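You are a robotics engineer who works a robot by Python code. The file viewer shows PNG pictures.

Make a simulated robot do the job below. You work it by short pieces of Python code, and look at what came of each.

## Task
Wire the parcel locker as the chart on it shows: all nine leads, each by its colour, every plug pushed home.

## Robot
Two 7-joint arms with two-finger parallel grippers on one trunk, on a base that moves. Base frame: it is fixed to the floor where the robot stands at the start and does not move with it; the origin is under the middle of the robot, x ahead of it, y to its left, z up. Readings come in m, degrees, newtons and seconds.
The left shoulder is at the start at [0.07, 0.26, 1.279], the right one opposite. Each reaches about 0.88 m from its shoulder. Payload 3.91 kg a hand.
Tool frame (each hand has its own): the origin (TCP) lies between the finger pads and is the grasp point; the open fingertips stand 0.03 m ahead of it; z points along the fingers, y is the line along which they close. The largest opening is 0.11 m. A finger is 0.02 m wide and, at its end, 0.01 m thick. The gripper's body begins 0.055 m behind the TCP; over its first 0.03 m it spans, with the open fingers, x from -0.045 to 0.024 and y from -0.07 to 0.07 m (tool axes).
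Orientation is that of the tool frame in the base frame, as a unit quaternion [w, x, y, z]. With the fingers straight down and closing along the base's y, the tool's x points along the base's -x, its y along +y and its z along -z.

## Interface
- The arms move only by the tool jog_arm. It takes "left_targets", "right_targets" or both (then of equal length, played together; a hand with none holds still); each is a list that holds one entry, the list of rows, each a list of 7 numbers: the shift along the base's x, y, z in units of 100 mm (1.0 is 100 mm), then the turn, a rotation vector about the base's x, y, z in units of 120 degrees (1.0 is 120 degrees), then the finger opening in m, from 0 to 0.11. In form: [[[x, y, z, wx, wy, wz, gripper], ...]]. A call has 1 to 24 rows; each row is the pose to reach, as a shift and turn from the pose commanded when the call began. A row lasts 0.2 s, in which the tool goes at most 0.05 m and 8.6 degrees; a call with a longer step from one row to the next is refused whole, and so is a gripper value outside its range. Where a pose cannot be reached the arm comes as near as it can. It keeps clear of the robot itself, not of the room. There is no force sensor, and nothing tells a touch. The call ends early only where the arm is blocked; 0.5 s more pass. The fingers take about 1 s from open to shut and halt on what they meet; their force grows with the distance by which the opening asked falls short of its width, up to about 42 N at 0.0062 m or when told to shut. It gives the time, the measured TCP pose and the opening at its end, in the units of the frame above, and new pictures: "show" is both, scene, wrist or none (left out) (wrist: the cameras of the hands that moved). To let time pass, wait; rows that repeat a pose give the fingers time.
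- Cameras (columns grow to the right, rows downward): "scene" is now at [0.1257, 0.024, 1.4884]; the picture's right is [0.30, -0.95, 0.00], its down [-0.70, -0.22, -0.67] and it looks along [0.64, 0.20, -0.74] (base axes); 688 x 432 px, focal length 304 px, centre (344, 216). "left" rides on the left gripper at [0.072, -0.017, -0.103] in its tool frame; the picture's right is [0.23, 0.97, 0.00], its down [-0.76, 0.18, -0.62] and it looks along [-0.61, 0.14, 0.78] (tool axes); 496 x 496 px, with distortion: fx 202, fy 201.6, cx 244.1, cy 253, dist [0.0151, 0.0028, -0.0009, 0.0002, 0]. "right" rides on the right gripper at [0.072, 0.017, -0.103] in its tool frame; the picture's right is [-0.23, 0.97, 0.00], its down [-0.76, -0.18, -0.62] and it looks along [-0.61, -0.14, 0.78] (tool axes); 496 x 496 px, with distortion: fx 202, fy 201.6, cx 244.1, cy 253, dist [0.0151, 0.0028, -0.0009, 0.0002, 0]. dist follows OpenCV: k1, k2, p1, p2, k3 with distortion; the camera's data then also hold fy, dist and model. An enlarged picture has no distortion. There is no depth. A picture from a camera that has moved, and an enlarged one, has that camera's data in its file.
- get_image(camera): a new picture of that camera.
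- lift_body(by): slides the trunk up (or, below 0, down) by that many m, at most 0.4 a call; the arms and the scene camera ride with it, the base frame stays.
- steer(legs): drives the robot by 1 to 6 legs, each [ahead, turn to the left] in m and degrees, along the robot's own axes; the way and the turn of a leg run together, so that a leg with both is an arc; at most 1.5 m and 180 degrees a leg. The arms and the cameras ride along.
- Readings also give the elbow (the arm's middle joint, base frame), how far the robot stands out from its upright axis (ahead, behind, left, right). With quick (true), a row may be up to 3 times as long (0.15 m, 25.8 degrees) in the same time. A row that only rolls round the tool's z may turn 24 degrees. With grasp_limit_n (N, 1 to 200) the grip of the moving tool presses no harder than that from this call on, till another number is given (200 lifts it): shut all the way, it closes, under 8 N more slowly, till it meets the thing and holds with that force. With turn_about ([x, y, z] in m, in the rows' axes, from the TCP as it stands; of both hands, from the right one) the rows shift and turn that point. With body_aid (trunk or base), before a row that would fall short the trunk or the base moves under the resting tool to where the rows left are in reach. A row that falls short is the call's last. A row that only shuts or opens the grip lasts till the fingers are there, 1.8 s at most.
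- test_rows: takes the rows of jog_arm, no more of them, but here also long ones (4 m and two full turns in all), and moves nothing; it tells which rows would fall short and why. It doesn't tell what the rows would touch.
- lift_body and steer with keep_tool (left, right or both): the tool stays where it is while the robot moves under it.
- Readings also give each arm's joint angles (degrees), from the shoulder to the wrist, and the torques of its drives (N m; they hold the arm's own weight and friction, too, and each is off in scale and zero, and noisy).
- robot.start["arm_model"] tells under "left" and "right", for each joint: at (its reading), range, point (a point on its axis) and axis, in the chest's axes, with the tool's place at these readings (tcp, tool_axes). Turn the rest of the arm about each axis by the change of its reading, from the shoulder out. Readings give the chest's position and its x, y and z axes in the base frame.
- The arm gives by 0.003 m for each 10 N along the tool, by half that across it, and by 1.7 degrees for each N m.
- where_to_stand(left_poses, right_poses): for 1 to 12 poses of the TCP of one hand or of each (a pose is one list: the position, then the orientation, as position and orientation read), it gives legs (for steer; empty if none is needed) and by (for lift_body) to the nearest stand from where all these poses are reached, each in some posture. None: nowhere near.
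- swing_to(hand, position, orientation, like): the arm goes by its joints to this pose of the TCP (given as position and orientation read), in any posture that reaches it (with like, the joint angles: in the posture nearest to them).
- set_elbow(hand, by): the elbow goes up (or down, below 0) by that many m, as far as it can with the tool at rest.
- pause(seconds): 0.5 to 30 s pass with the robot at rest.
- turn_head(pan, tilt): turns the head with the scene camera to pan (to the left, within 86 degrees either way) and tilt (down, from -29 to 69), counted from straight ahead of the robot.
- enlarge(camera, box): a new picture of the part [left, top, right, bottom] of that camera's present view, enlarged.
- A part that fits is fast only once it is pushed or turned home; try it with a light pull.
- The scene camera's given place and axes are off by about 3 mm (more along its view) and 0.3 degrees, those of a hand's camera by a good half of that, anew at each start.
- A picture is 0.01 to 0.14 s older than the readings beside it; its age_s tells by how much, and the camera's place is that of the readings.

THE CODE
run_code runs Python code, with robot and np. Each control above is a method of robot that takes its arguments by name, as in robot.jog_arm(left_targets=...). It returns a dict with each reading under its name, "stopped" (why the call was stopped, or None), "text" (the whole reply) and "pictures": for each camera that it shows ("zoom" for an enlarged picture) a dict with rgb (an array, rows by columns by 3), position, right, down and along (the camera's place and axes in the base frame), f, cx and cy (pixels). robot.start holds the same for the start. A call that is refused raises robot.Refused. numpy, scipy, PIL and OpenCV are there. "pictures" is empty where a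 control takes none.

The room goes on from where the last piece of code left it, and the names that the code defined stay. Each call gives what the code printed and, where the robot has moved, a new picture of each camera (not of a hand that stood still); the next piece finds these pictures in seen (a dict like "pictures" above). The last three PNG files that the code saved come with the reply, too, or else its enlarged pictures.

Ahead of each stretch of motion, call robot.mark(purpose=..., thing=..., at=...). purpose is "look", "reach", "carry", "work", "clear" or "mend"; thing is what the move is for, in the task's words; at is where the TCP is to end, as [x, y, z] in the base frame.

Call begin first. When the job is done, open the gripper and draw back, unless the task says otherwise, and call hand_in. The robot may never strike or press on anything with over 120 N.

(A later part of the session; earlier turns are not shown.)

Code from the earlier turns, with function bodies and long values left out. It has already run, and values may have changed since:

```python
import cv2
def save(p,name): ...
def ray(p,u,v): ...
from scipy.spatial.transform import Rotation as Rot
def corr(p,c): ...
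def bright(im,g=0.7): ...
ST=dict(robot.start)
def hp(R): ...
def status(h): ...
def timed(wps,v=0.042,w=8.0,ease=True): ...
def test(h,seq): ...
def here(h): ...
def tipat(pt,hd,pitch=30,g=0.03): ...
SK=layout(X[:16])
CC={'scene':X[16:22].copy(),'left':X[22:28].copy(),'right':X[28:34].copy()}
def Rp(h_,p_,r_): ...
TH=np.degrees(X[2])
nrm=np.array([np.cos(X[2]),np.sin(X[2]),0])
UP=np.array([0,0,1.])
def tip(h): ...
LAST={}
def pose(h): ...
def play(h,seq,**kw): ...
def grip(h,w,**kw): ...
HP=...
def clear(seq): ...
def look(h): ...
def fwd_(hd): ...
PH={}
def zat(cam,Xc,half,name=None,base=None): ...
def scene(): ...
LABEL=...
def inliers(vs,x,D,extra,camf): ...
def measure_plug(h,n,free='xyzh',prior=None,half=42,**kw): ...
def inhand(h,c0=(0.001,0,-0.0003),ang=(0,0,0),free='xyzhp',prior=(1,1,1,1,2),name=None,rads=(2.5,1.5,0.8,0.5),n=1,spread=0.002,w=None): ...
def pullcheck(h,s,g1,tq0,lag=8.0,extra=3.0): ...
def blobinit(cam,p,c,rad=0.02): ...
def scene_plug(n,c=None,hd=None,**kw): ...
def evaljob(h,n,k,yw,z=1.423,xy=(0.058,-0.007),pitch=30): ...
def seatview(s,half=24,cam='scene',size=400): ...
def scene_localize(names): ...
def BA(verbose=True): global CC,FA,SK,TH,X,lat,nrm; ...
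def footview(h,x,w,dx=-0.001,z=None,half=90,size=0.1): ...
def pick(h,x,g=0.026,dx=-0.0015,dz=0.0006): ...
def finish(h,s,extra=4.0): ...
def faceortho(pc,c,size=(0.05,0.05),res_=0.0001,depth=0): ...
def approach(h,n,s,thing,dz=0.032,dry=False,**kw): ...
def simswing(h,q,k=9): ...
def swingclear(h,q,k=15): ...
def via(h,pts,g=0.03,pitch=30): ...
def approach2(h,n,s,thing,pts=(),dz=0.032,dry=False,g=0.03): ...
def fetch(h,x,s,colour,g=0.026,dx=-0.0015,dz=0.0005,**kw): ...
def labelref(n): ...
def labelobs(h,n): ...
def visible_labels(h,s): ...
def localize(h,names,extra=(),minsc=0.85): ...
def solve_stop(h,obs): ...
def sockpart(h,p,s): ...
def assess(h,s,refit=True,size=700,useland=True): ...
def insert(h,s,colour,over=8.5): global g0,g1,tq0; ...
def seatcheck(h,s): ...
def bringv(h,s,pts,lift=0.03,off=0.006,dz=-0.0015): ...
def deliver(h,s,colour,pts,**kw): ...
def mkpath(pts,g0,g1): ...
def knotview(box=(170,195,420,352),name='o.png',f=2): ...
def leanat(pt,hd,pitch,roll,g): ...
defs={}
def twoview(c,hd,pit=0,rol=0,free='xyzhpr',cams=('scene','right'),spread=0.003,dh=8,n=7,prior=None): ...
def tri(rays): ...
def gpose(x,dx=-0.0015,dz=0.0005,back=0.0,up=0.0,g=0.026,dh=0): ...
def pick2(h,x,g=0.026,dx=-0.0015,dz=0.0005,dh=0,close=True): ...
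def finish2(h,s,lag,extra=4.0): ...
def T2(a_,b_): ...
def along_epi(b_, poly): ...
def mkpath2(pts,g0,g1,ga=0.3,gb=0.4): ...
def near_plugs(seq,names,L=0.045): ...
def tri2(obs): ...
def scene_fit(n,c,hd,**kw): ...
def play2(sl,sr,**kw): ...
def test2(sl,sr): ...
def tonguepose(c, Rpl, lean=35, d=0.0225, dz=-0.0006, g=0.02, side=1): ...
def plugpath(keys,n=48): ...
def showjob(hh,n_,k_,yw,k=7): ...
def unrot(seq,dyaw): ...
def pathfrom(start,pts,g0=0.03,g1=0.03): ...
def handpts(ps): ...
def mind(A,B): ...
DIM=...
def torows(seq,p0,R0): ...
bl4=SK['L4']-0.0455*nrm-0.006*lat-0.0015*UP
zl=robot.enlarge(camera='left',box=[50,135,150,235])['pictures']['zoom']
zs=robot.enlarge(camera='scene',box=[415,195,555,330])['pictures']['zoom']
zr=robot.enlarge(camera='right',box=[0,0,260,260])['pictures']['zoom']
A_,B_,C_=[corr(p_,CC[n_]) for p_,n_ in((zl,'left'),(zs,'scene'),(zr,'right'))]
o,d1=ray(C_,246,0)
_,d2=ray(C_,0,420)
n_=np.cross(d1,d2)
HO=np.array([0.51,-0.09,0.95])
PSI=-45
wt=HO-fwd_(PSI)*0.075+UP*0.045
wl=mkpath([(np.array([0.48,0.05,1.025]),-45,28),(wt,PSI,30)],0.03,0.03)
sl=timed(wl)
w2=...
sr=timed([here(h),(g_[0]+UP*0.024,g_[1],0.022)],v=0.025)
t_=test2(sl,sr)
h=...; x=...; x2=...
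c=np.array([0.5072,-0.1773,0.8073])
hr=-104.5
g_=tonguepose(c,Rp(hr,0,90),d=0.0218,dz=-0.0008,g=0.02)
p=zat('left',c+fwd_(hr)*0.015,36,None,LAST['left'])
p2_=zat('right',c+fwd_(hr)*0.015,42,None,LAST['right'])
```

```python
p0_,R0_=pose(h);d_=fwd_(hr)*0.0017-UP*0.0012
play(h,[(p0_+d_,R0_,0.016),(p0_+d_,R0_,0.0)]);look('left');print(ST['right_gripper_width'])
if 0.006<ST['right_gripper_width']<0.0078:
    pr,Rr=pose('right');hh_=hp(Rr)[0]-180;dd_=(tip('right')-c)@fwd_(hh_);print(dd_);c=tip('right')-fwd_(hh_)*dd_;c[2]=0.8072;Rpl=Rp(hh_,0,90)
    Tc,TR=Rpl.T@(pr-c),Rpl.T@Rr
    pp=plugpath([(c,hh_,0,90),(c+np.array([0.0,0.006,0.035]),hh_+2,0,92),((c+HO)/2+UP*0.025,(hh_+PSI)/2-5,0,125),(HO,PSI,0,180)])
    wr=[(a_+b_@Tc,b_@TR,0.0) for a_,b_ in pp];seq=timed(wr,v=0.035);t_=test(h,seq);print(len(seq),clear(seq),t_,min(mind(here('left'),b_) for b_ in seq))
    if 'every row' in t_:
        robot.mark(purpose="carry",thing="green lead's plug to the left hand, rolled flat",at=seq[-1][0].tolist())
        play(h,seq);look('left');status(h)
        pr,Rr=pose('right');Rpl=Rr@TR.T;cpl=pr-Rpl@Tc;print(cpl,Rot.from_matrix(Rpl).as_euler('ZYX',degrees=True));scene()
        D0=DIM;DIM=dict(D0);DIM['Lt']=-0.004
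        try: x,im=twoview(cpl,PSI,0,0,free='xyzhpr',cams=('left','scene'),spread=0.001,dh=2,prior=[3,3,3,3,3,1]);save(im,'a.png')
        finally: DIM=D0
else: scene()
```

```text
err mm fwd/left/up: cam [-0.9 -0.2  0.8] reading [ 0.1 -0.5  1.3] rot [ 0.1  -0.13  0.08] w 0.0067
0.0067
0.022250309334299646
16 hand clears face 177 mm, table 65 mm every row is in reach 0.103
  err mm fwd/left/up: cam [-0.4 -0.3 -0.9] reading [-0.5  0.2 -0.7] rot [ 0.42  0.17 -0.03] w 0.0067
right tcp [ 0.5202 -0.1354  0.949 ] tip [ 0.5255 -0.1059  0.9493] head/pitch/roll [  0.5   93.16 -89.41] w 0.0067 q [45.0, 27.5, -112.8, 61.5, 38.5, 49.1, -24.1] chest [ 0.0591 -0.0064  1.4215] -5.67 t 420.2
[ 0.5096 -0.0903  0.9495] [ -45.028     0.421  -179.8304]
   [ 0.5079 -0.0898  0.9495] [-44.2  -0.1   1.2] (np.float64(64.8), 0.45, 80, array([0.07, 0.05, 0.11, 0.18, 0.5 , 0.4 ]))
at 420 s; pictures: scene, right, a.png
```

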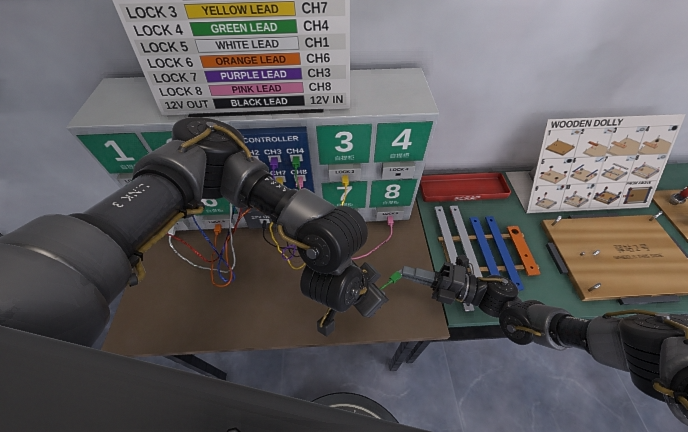

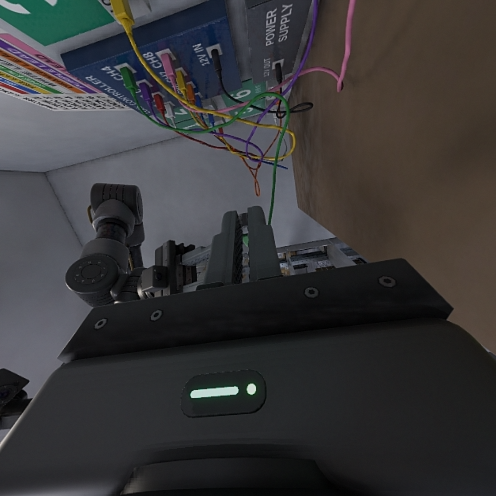

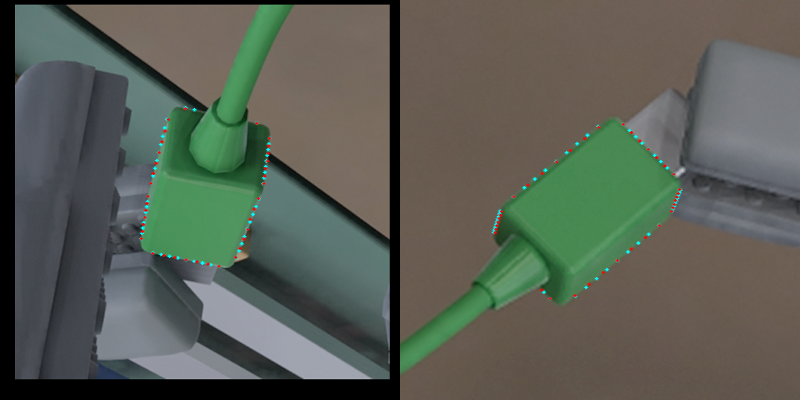

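```python
h='left';hg=x[3];cg=x[:3]-fwd_(hg)*0.001+UP*0.0002
seq=timed(mkpath([(cg-fwd_(hg)*0.012+UP*0.018,hg,30),(cg,hg,30)],0.03,0.028),v=0.024);t_=test(h,seq);print(len(seq),t_)
if 'every row' in t_:
    robot.mark(purpose="reach",thing="green plug held out by the right hand",at=seq[-1][0].tolist())
    play(h,seq);look('right');scene();status(h)
    DIM=dict(D0);DIM['Lt']=-0.004
    try: xa,ima=inhand(h,(0.001,0,-0.0003),n=7,prior=(2,2,1,2,2),w=0.028);save(ima,'g.png')
    finally: DIM=D0
```

```text
6 every row is in reach
  err mm fwd/left/up: cam [1.3 2.5 0.3] reading [2.  2.5 0.4] rot [-0.09 -0.06  0.15] w 0.0276
left tcp [ 0.4991 -0.0777  0.976 ] tip [ 0.5099 -0.0882  0.95  ] head/pitch/roll [-44.05  30.06  -0.09] w 0.0276 q [67.6, 8.4, -106.5, 102.7, -50.0, -48.8, 129.9] chest [ 0.0592 -0.0066  1.4218] -5.66 t 421.9
  in hand mm [ 1.76 -0.25 -0.66] ang [-0.79 -1.27  0.  ] (np.float64(34.7), 0.26, 42, array([0.58, 0.09, 0.36, 0.28, 0.52]))
at 422 s; pictures: scene, left, g.png
```

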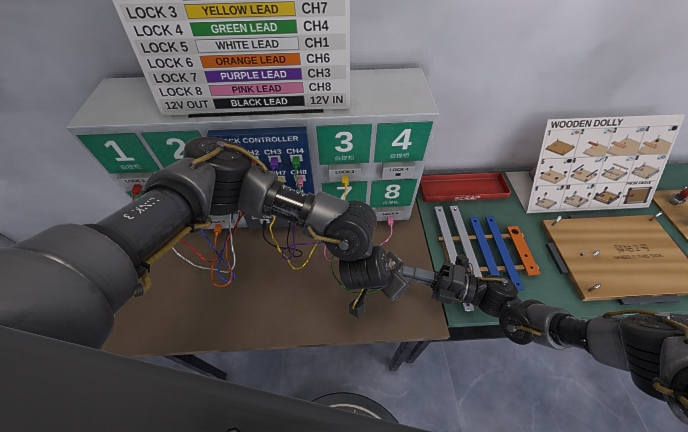

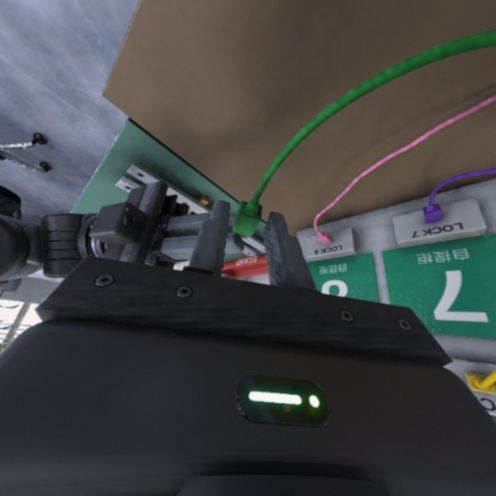

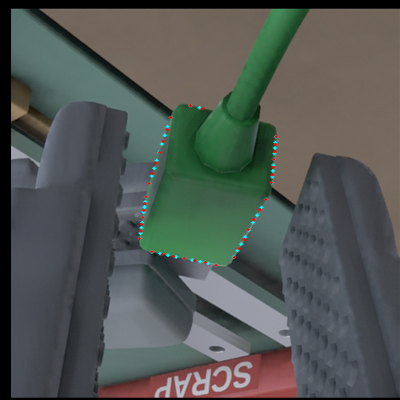

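```python
grip(h,0.0)
if 0.0135<ST['left_gripper_width']<0.0158:
    robot.mark(purpose="clear",thing="green plug's tongue (right hand lets go)",at=pose('right')[0].tolist())
    grip('right',0.024);look('left')
    xb,imb=inhand(h,(xa[0],0,xa[2]),(0,-1,0),free='xyzhp',prior=(0.6,0.4,1,0.6,3));PH[h]=xb;save(imb,'g.png')
    pr,Rr=pose('right');sr=timed([here('right'),(pr-0.035*Rr[:,2],Rr,0.026),(pr+np.array([-0.04,-0.11,0.02]),Rr,0.04),(pr+np.array([-0.09,-0.17,0.05]),Rr,0.05)],v=0.035)
    wl=mkpath([(np.array([0.555,-0.098,1.0]),-28,30),(np.array([0.64,-0.102,1.04]),-2,30),(bl4,TH,30)],0,0);sl=[here('left')]*3+timed(wl,v=0.038,w=7)
    t_=test2(sl+[tipat(SK['L4']-d_*nrm,TH) for d_ in(0.025,0.015,0.004)],sr);print(len(sl),len(sr),clear(sl),clear(sr),near_plugs(sl,['L3','C4','C8']),t_,[mind(a_,b__) for a_,b__ in zip(sl,sr+[sr[-1]]*9)])
    if 'every row' in t_:
        robot.mark(purpose="carry",thing=f"green lead to {LABEL['L4']}",at=sl[-1][0].tolist())
        play2(sl,sr);status('left');status('right');g_,im=assess('left','L4',size=800);save(im,'o.png')
scene()
```

```text
w 0.0149 t 422.5
  w 0.0236 t 423.1
  in hand mm [ 1.5   0.03 -0.58] ang [-0.46 -0.72  0.  ] (np.float64(11.9), 0.25, 19, array([0.66, 0.15, 0.42, 0.28, 0.6 ]))
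13 8 hand clears face 49 mm, table 204 mm hand clears face 182 mm, table 78 mm {'L3': 116, 'C4': 194, 'C8': 212} every row is in reach [0.038, 0.054, 0.075, 0.098, 0.116, 0.132, 0.147, 0.161, 0.173, 0.167, 0.174, 0.188, 0.196]
   left err mm [-2.4 -0.9 -0.6] rot [ 0.31 -0.12 -0.12] w 0.0147
   right err mm [-0.2 -1.   0.6] rot [0.   0.2  0.21] w 0.0505
left tcp [ 0.6966 -0.0996  1.066 ] tip [ 0.7115 -0.0971  1.0401] head/pitch/roll [ 8.99 30.17  0.29] w 0.0147 q [77.6, -12.1, -92.4, 49.8, -73.8, -38.6, 162.5] chest [ 0.059  -0.0067  1.4217] -5.66 t 426.4
right tcp [ 0.431  -0.3058  0.9994] tip [ 0.4362 -0.2763  0.9997] head/pitch/roll [ 22.03  90.97 -89.4 ] w 0.0505 q [48.0, 52.3, -119.8, 78.3, 45.2, 58.4, -25.1] chest [ 0.059  -0.0067  1.4217] -5.66 t 426.4
  in hand mm [ 1.5   0.06 -0.67] ang [-0.74 -0.79  0.  ] (np.float64(10.9), 0.08, 16, array([0.07, 0.06, 0.23, 0.36]))
   label L3 score 0.98 [-1.4 -0.1]
   label L8 score 0.98 [0.  1.4]
  stop offset [-1.42 -0.26  0.69 -0.51 -0.05  0.14] res [-0.3 -0.   0.5  0. ]
   socket L4 edges {'L': 0.44, 'T': 0.07, 'B': -0.0}
  stop offset [-1.48 -0.63  0.66  0.06 -0.26  0.49] res [-0.9  0.3 -0.4 -0.3  1.7  0. ]
  shoulder gap 34.7 | tip left -7.33 up -2.30 mm | yaw/pitch/roll [-0.83 -0.97  0.29] torques [24.3, -1.62, 6.57, 1.39, 0.44, -0.55, 0.11]
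at 426 s; pictures: scene, right, left, g.png, o.png
```

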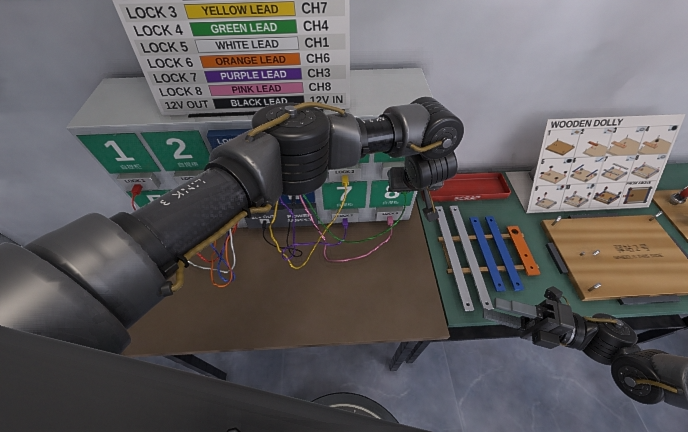

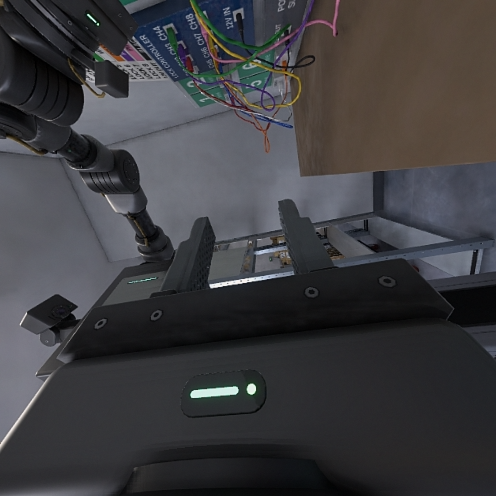

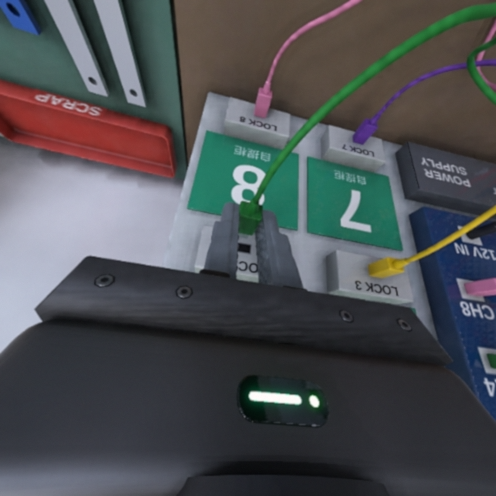

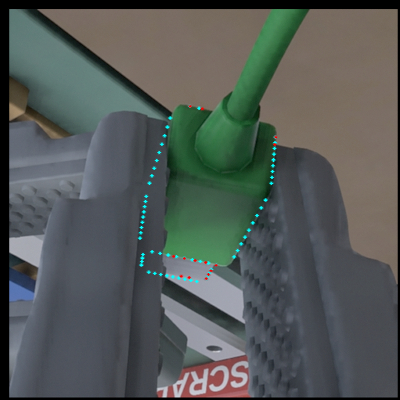

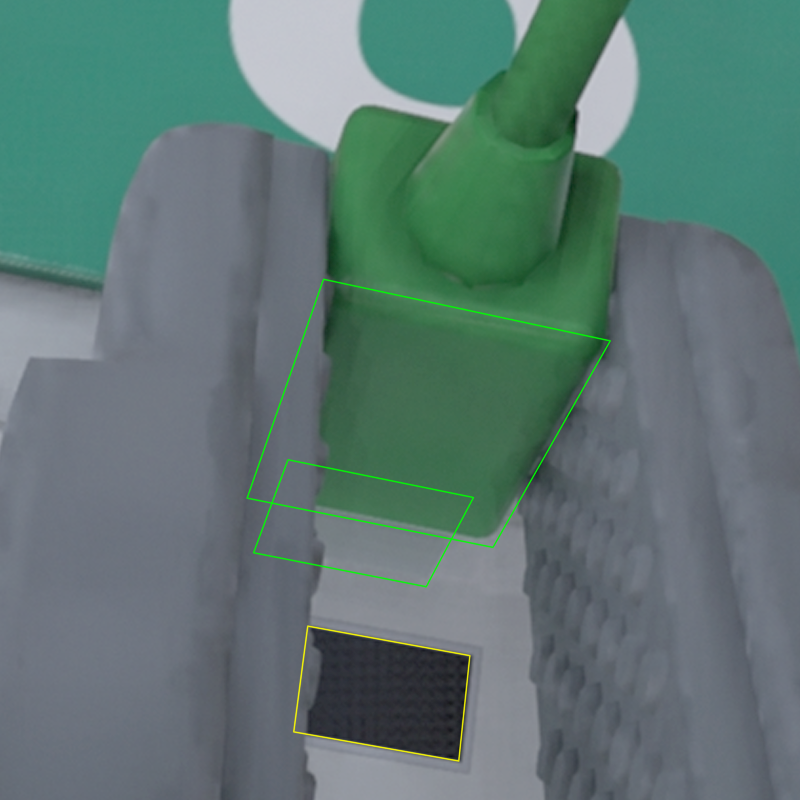

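```python
ok=insert(h,'L4','green');print(ok);status(h)
```

```text
err mm fwd/left/up: cam [ 2.5  1.8 -0.2] reading [ 2.8  1.5 -0.7] rot [-0.09 -0.13 -0.11] w 0.0147
  in hand mm [ 1.5   0.07 -0.66] ang [-0.6  -0.23  0.  ] (np.float64(13.7), 0.45, 19, array([0.06, 0.09, 0.21, 0.43]))
   label L3 score 0.99 [0.2 0.8]
   label L8 score 0.98 [1.3 1.8]
  stop offset [-0.71 -1.29 -0.36 -0.57 -0.12  0.1 ] res [-0.3 -0.1  0.6  0. ]
   socket L4 edges {'L': 0.45, 'T': -0.01}
  stop offset [-0.78 -1.69 -0.37  0.04 -0.36  0.51] res [-0.9  0.2 -0.3 -0.2  1.5 -0.1]
  shoulder gap 16.1 | tip left 0.55 up -0.23 mm | yaw/pitch/roll [-0.16  0.17 -0.09] torques [24.3, -1.23, 5.64, 0.97, 0.54, -0.59, 0.16]
  moved fwd/left/up [16.3 -0.7  0.6] asked (24.6, np.float64(-0.55), -0.37) w 0.0149 
   label L3 score 0.99 [ 1.1 -0.1]
   label L8 score 0.98 [ 1.1 -0.4]
  stop offset [ 0.26 -0.84  0.02 -0.29 -0.33 -0.1 ] res [-0.1 -0.1  0.3 -0. ]
  shoulder gap -1.0 | tip left 0.08 up -0.46 mm | yaw/pitch/roll [-0.29  1.5  -0.01] torques [31.48, 3.43, 4.56, -2.73, 2.78, -2.82, 0.14]
force [15.2 -2.2  2.1]
True
left tcp [ 0.7303 -0.0867  1.0691] tip [ 0.7443 -0.0844  1.0427] head/pitch/roll [ 9.41 28.26  0.03] w 0.0149 q [78.6, -13.1, -92.2, 38.3, -68.5, -32.7, 151.6] chest [ 0.0569 -0.0069  1.4214] -5.67 t 429.5
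at 429 s; pictures: scene, left, o.png
```

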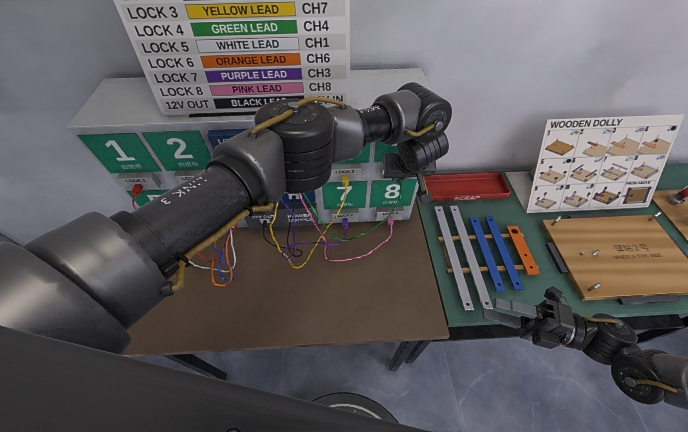

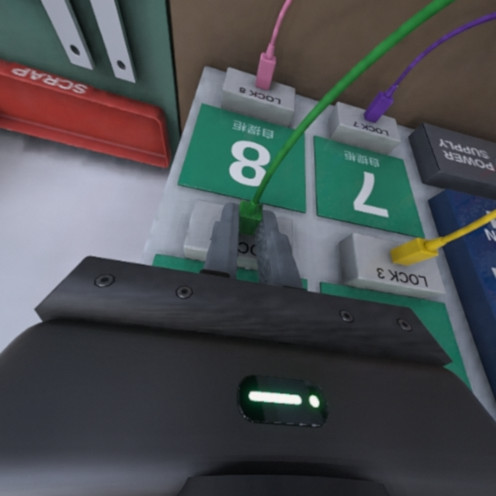

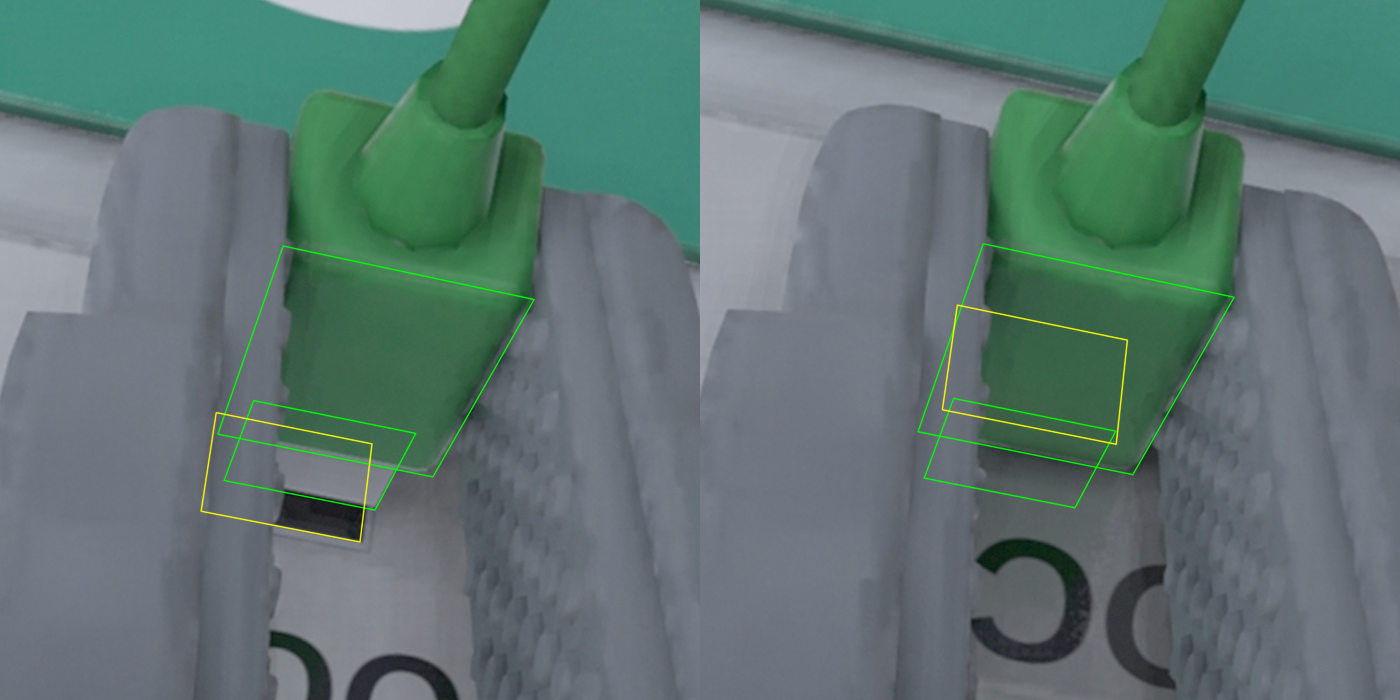

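```python
ok=finish(h,'L4')
if ok: save(seatcheck(h,'L4'),'o.png');status(h)
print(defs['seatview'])
```

```text
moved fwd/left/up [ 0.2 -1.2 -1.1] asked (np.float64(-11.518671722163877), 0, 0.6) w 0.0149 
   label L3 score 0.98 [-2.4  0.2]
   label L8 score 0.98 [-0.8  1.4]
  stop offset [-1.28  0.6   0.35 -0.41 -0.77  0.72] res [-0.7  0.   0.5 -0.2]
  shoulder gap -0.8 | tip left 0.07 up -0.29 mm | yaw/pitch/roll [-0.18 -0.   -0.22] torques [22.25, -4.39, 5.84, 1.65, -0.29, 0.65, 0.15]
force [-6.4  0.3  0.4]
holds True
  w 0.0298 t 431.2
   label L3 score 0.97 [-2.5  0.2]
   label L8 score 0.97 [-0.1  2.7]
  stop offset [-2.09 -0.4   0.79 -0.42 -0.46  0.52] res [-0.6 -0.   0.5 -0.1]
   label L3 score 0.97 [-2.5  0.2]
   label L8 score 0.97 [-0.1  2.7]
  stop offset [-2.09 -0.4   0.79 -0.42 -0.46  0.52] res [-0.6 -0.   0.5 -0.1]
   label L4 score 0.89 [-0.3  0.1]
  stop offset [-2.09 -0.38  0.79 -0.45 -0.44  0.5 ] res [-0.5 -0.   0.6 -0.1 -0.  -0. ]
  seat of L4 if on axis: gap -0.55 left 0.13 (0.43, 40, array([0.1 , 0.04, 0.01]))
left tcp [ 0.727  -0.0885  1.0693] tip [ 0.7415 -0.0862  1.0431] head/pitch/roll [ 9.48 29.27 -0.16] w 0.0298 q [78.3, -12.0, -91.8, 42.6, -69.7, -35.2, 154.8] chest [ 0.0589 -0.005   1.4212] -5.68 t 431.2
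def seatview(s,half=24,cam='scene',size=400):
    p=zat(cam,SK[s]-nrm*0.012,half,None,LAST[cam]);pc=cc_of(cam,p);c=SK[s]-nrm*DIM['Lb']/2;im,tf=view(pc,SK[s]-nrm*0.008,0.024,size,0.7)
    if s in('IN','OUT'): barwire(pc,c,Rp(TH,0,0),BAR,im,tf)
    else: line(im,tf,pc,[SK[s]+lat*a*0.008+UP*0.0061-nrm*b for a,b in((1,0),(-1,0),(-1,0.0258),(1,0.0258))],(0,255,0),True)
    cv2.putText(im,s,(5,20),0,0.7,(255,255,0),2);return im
at 431 s; pictures: scene, left, r.png, o.png
```

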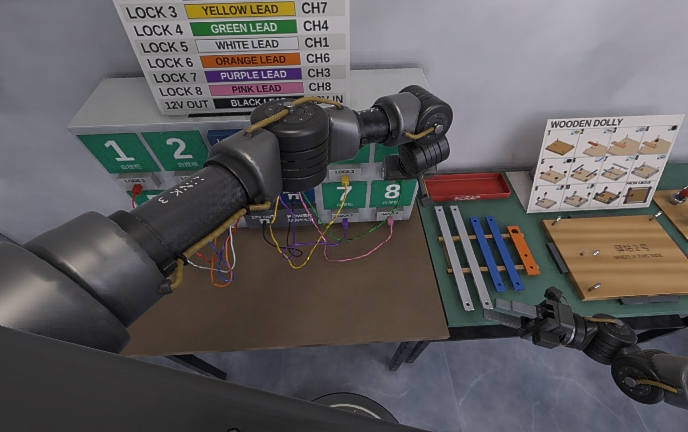

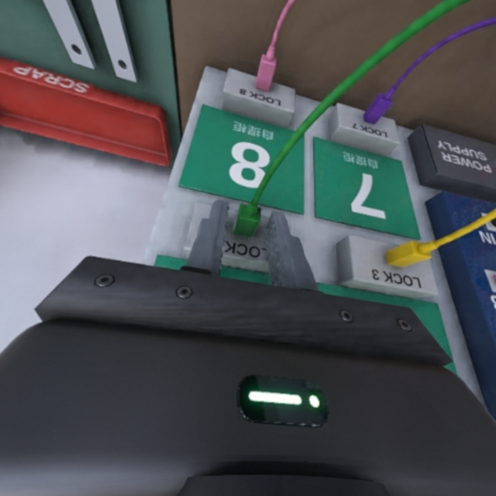

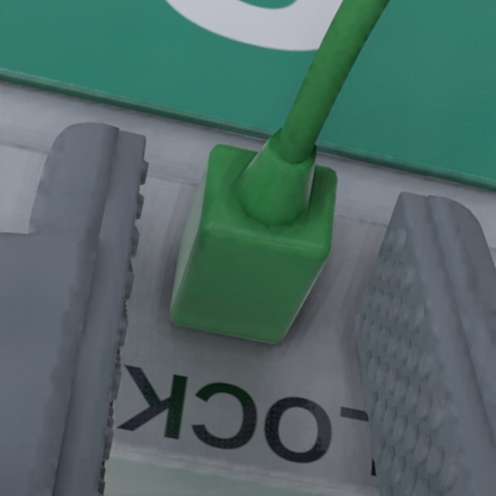

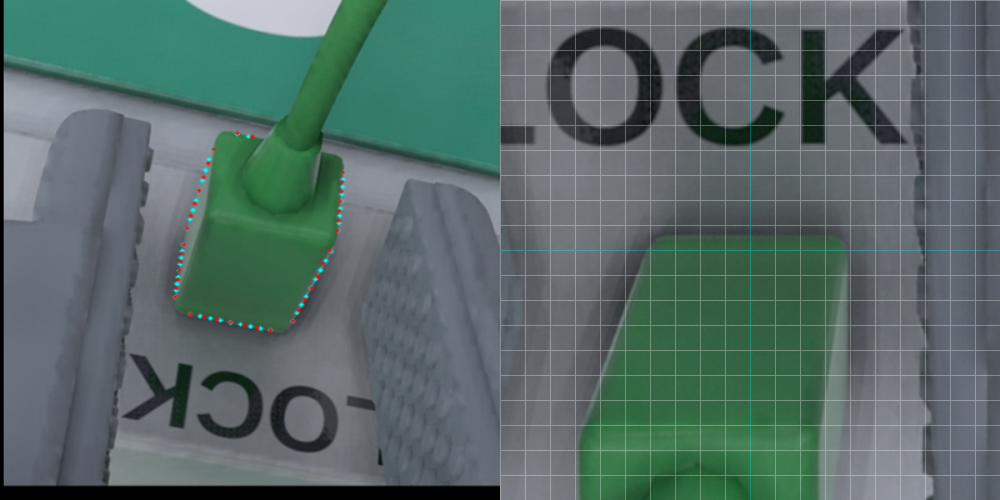

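```python
t0=tip(h)
seq=timed(mkpath([(t0-0.035*nrm+0.022*UP,TH,29),(np.array([0.58,-0.08,1.065]),-15,27),(np.array([0.45,0.02,0.98]),-45,28),(np.array([0.385,0.13,0.89]),-58,30)],0.03,0.05))
t_=test(h,seq);print(len(seq),clear(seq),near_plugs(seq,['L3','C4','C8']),t_,min(mind(a_,here('right')) for a_ in seq))
if 'every row' in t_:
    robot.mark(purpose="clear",thing="plug in LOCK 4 and the wired locker",at=seq[-1][0].tolist())
    play(h,seq);status(h);scene();knotview((90,110,440,330),'a.png')
    ks=['L1','L2','L3','L4','L5','L6','L7','L8','OUT','C1','C2','C3','C4','C5','C6','C7','C8','IN'];ims=[seatview(k_) for k_ in ks]
    save(np.vstack([np.hstack(ims[i:i+3]) for i in(0,3,6)]),'b.png');save(np.vstack([np.hstack(ims[i:i+3]) for i in(9,12,15)]),'c.png')
```

```text
15 hand clears face 33 mm, table 144 mm {'L3': 116, 'C4': 190, 'C8': 199} left hand would fall short: row 14, 15 (row 14: the arm would meet the robot's body; short by 0.029 m and 2.0 degrees; another posture of the arm reaches the last pose; with body_aid the robot looks for a place from which the rows are in reach) 0.191
at 431 s; pictures: scene
```

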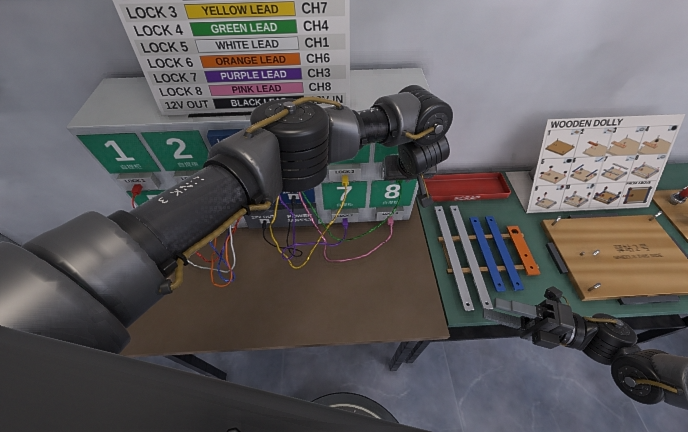

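```python
s_=(t0-0.035*nrm+0.022*UP,TH,29)
opts=[[s_,(np.array([0.58,-0.07,1.065]),-18,24),(np.array([0.47,0.03,0.99]),-55,20),(np.array([0.40,0.13,0.89]),-75,25)],
[s_,(np.array([0.58,-0.07,1.065]),-18,22),(np.array([0.47,0.03,0.99]),-50,16),(np.array([0.40,0.14,0.89]),-60,15)],
[s_,(np.array([0.58,-0.08,1.065]),-15,27),(np.array([0.47,0.0,0.98]),-45,28),(np.array([0.41,0.10,0.88]),-60,30)]]
for o_ in opts:
    seq=timed(mkpath(o_,0.03,0.05));t_=test(h,seq);print(len(seq),clear(seq),near_plugs(seq,['L3','C4','C8']),t_[:140],min(mind(a_,here('right')) for a_ in seq))
    if 'every row' in t_: break
if 'every row' in t_:
    robot.mark(purpose="clear",thing="plug in LOCK 4 and the wired locker",at=seq[-1][0].tolist())
    play(h,seq);status(h);scene();knotview((90,110,440,330),'a.png')
    ks=['L1','L2','L3','L4','L5','L6','L7','L8','OUT','C1','C2','C3','C4','C5','C6','C7','C8','IN'];ims=[seatview(k_) for k_ in ks]
    save(np.vstack([np.hstack(ims[i:i+3]) for i in(0,3,6)]),'b.png');save(np.vstack([np.hstack(ims[i:i+3]) for i in(9,12,15)]),'c.png')
```

```text
15 hand clears face 34 mm, table 157 mm {'L3': 116, 'C4': 172, 'C8': 178} left hand would fall short: row 7, 8, 9, 10, 11, 12, 13, 14, 15 (row 7: the arm would meet the robot's body; short by 0.015 m and 4.0 degree 0.195
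15 hand clears face 34 mm, table 166 mm {'L3': 116, 'C4': 172, 'C8': 176} left hand would fall short: row 7, 8, 9, 10, 11, 12, 13, 14, 15 (row 7: the arm would meet the robot's body; short by 0.025 m and 6.0 degree 0.196
14 hand clears face 34 mm, table 134 mm {'L3': 116, 'C4': 190, 'C8': 193} left hand would fall short: row 12, 13, 14 (row 12: the arm would meet the robot's body; short by 0.02 m and 2.0 degrees; another posture of 0.191
at 431 s; pictures: scene
```

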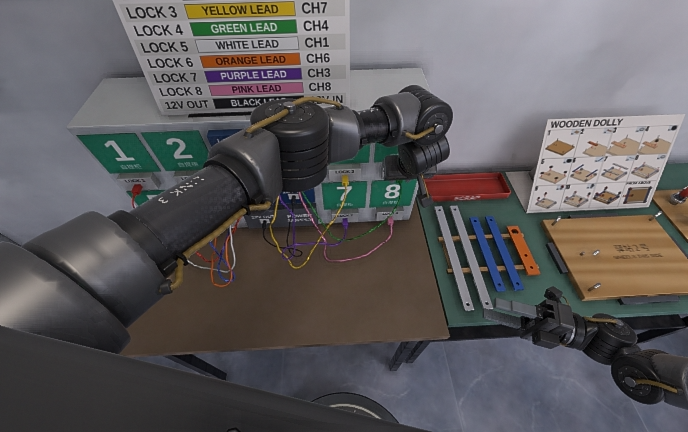

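```python
s_=(t0-0.035*nrm+0.02*UP,TH,29)
opts=[[s_,(np.array([0.635,-0.105,1.052]),-2,30),(np.array([0.55,-0.095,1.0]),-28,30),(np.array([0.47,-0.03,0.93]),-40,30),(np.array([0.40,0.11,0.88]),-45,30)],
[s_,(np.array([0.635,-0.105,1.052]),2,26),(np.array([0.55,-0.08,1.0]),-12,24),(np.array([0.46,0.0,0.93]),-20,24),(np.array([0.40,0.12,0.88]),-30,26)],
[s_,(np.array([0.62,-0.10,1.05]),5,22),(np.array([0.52,-0.05,0.98]),-5,18),(np.array([0.40,0.12,0.88]),-20,20)],
[s_,(np.array([0.62,-0.10,1.05]),0,35),(np.array([0.52,-0.05,0.98]),-20,42),(np.array([0.41,0.10,0.89]),-40,42)]]
for o_ in opts:
    seq=timed(mkpath(o_,0.03,0.05));t_=test(h,seq);print(len(seq),clear(seq),near_plugs(seq,['L3','C4','C8']),t_[:140],min(mind(a_,here('right')) for a_ in seq))
    if 'every row' in t_: break
if 'every row' in t_:
    robot.mark(purpose="clear",thing="plug in LOCK 4 and the wired locker",at=seq[-1][0].tolist())
    play(h,seq);status(h);scene();knotview((90,110,440,330),'a.png')
    ks=['L1','L2','L3','L4','L5','L6','L7','L8','OUT','C1','C2','C3','C4','C5','C6','C7','C8','IN'];ims=[seatview(k_) for k_ in ks]
    save(np.vstack([np.hstack(ims[i:i+3]) for i in(0,3,6)]),'b.png');save(np.vstack([np.hstack(ims[i:i+3]) for i in(9,12,15)]),'c.png')
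```

```text
15 hand clears face 34 mm, table 134 mm {'L3': 115, 'C4': 191, 'C8': 208} every row is in reach 0.156
  err mm fwd/left/up: cam [-1.9 -0.2 -1.9] reading [-2.  -0.8 -1.6] rot [-0.01 -0.21  0.48] w 0.0497
left tcp [0.3879 0.1218 0.9041] tip [0.3986 0.1112 0.8782] head/pitch/roll [-44.52  30.21  -0.01] w 0.0497 q [-14.5, 25.3, -24.3, 121.2, -37.1, -59.9, 34.6] chest [ 0.059  -0.0045  1.4217] -5.67 t 436.7
at 437 s; pictures: scene, left, a.png, b.png, c.png
```

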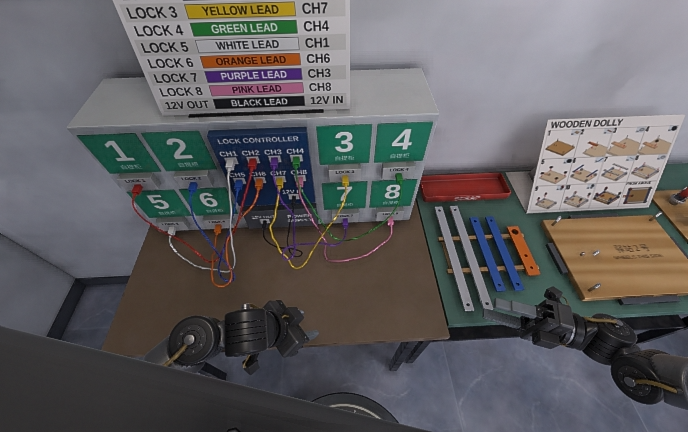

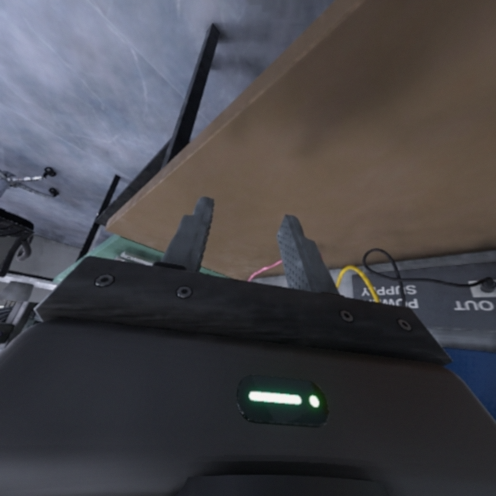

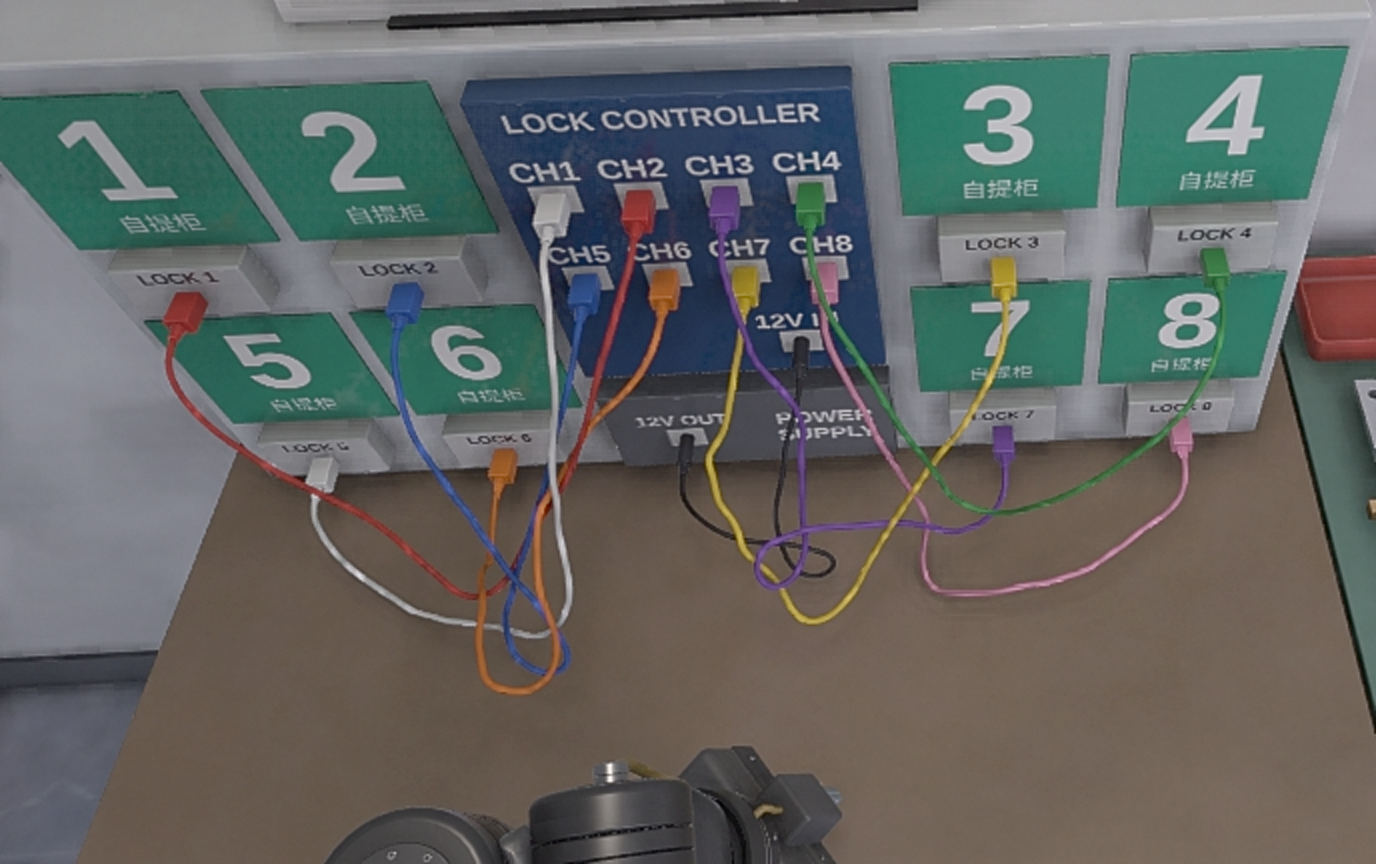

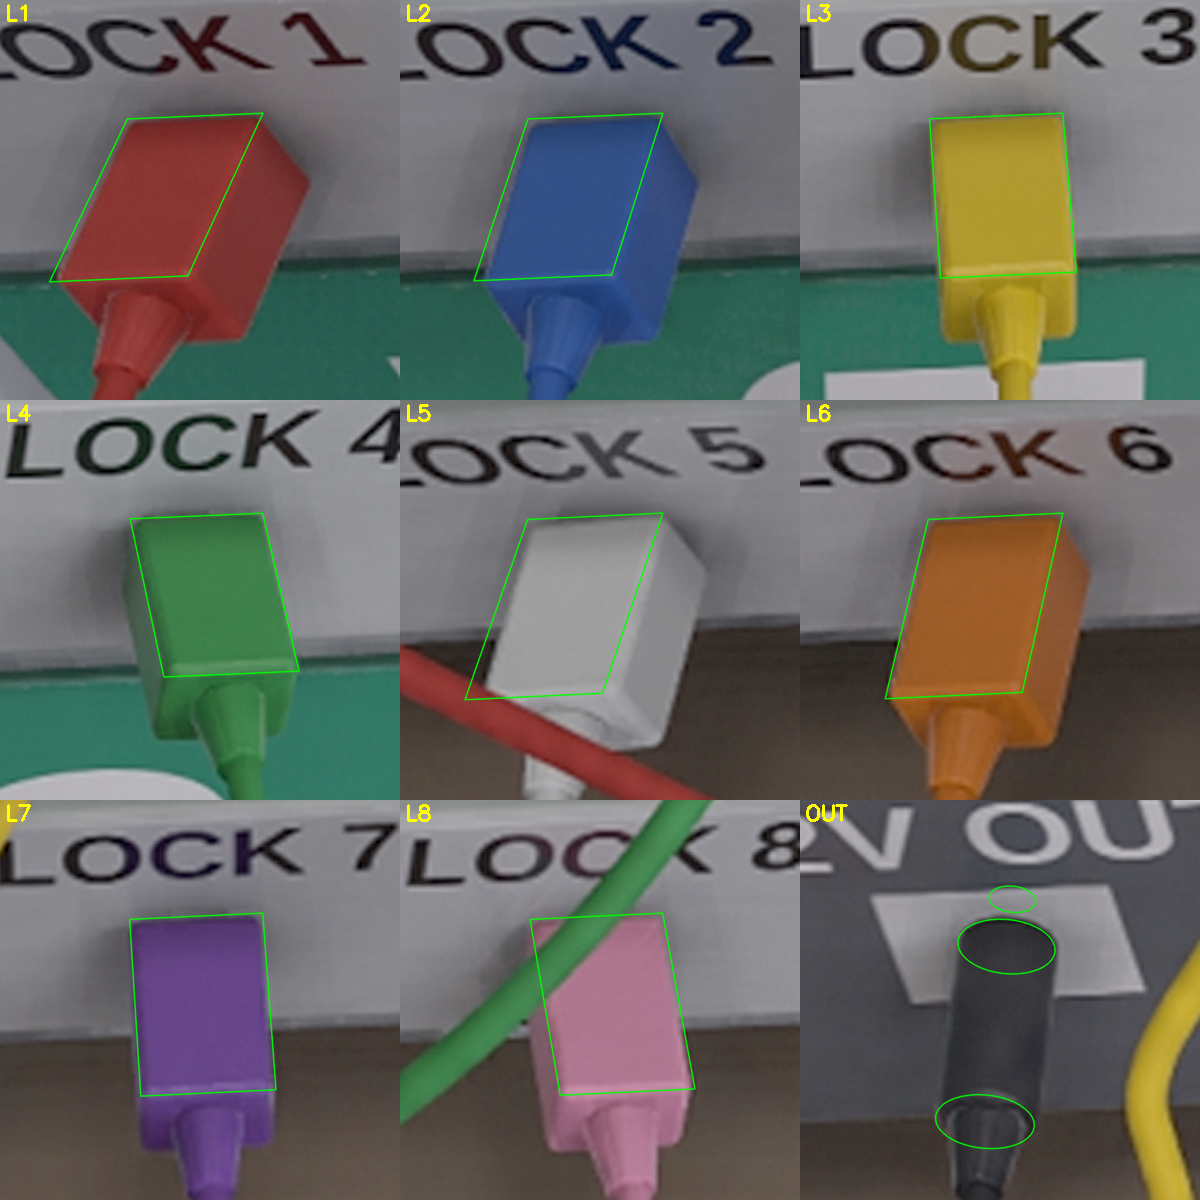

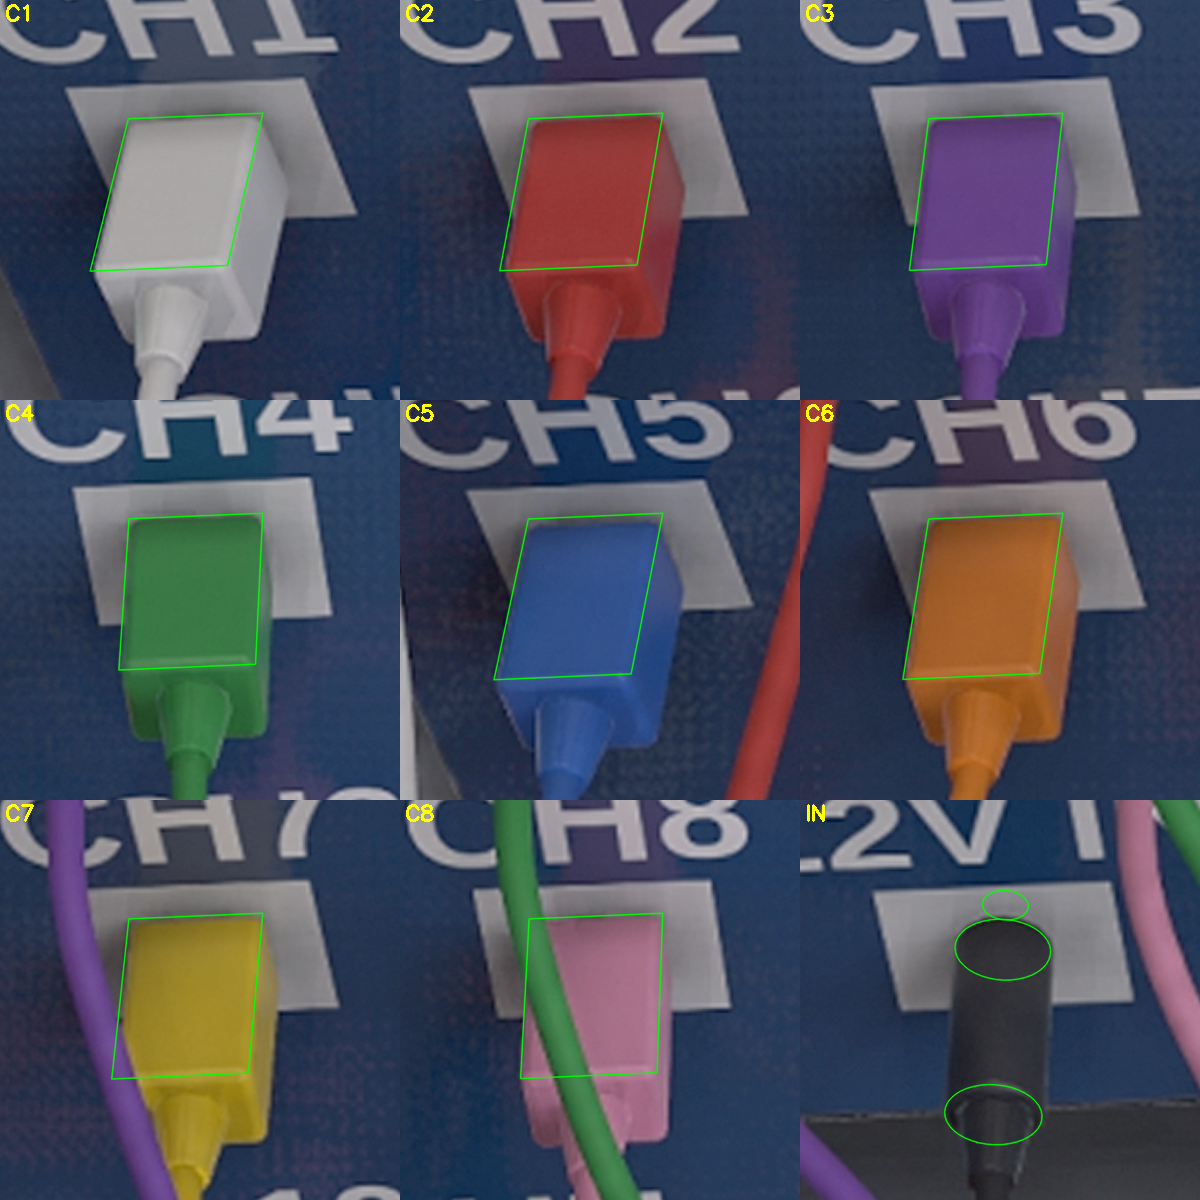

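```python
import glob,os
p0s=robot.start['pictures']['scene']['rgb'];save(cv2.resize(p0s,None,fx=2,fy=2,interpolation=cv2.INTER_CUBIC),'a.png')
z=robot.enlarge(camera='scene',box=[120,0,370,125])['pictures']['zoom'];save(bright(z['rgb']),'b.png')
print(sorted(glob.glob('*.png'),key=os.path.getmtime)[:25]);print(ST['left_gripper_width'],ST['right_gripper_width'])
```

```text
['full.png', 'f.png', 't.png', 'g.png', 'r.png', 'o.png', 'c.png', 'a.png', 'b.png']
0.0497 0.0505
at 437 s; pictures: a.png, b.png
```

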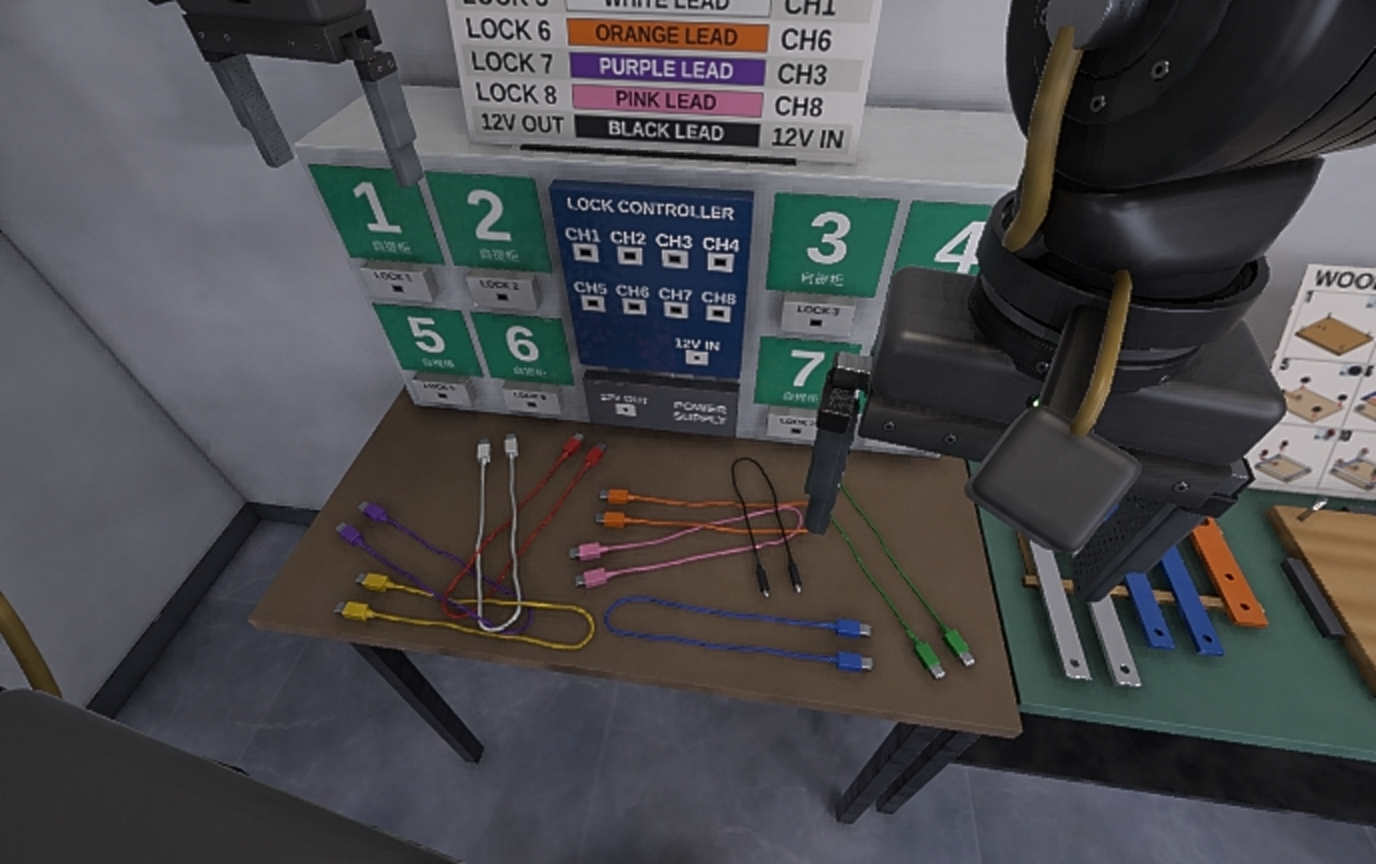

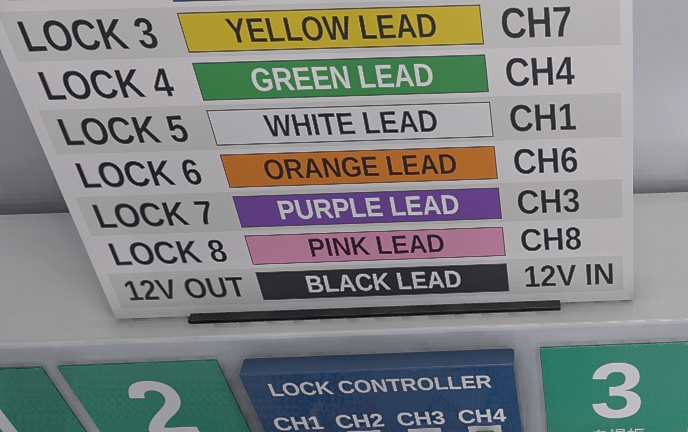

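```python
look('right');save(bright(LAST['right']['rgb']),'a.png')
z=robot.enlarge(camera='right',box=[0,20,130,150])['pictures']['zoom'];im=np.ascontiguousarray(np.rot90(bright(z['rgb']),-1));save(cv2.resize(im,None,fx=2.4,fy=1.6,interpolation=cv2.INTER_CUBIC),'b.png')
```

```text
at 437 s; pictures: a.png, b.png
```

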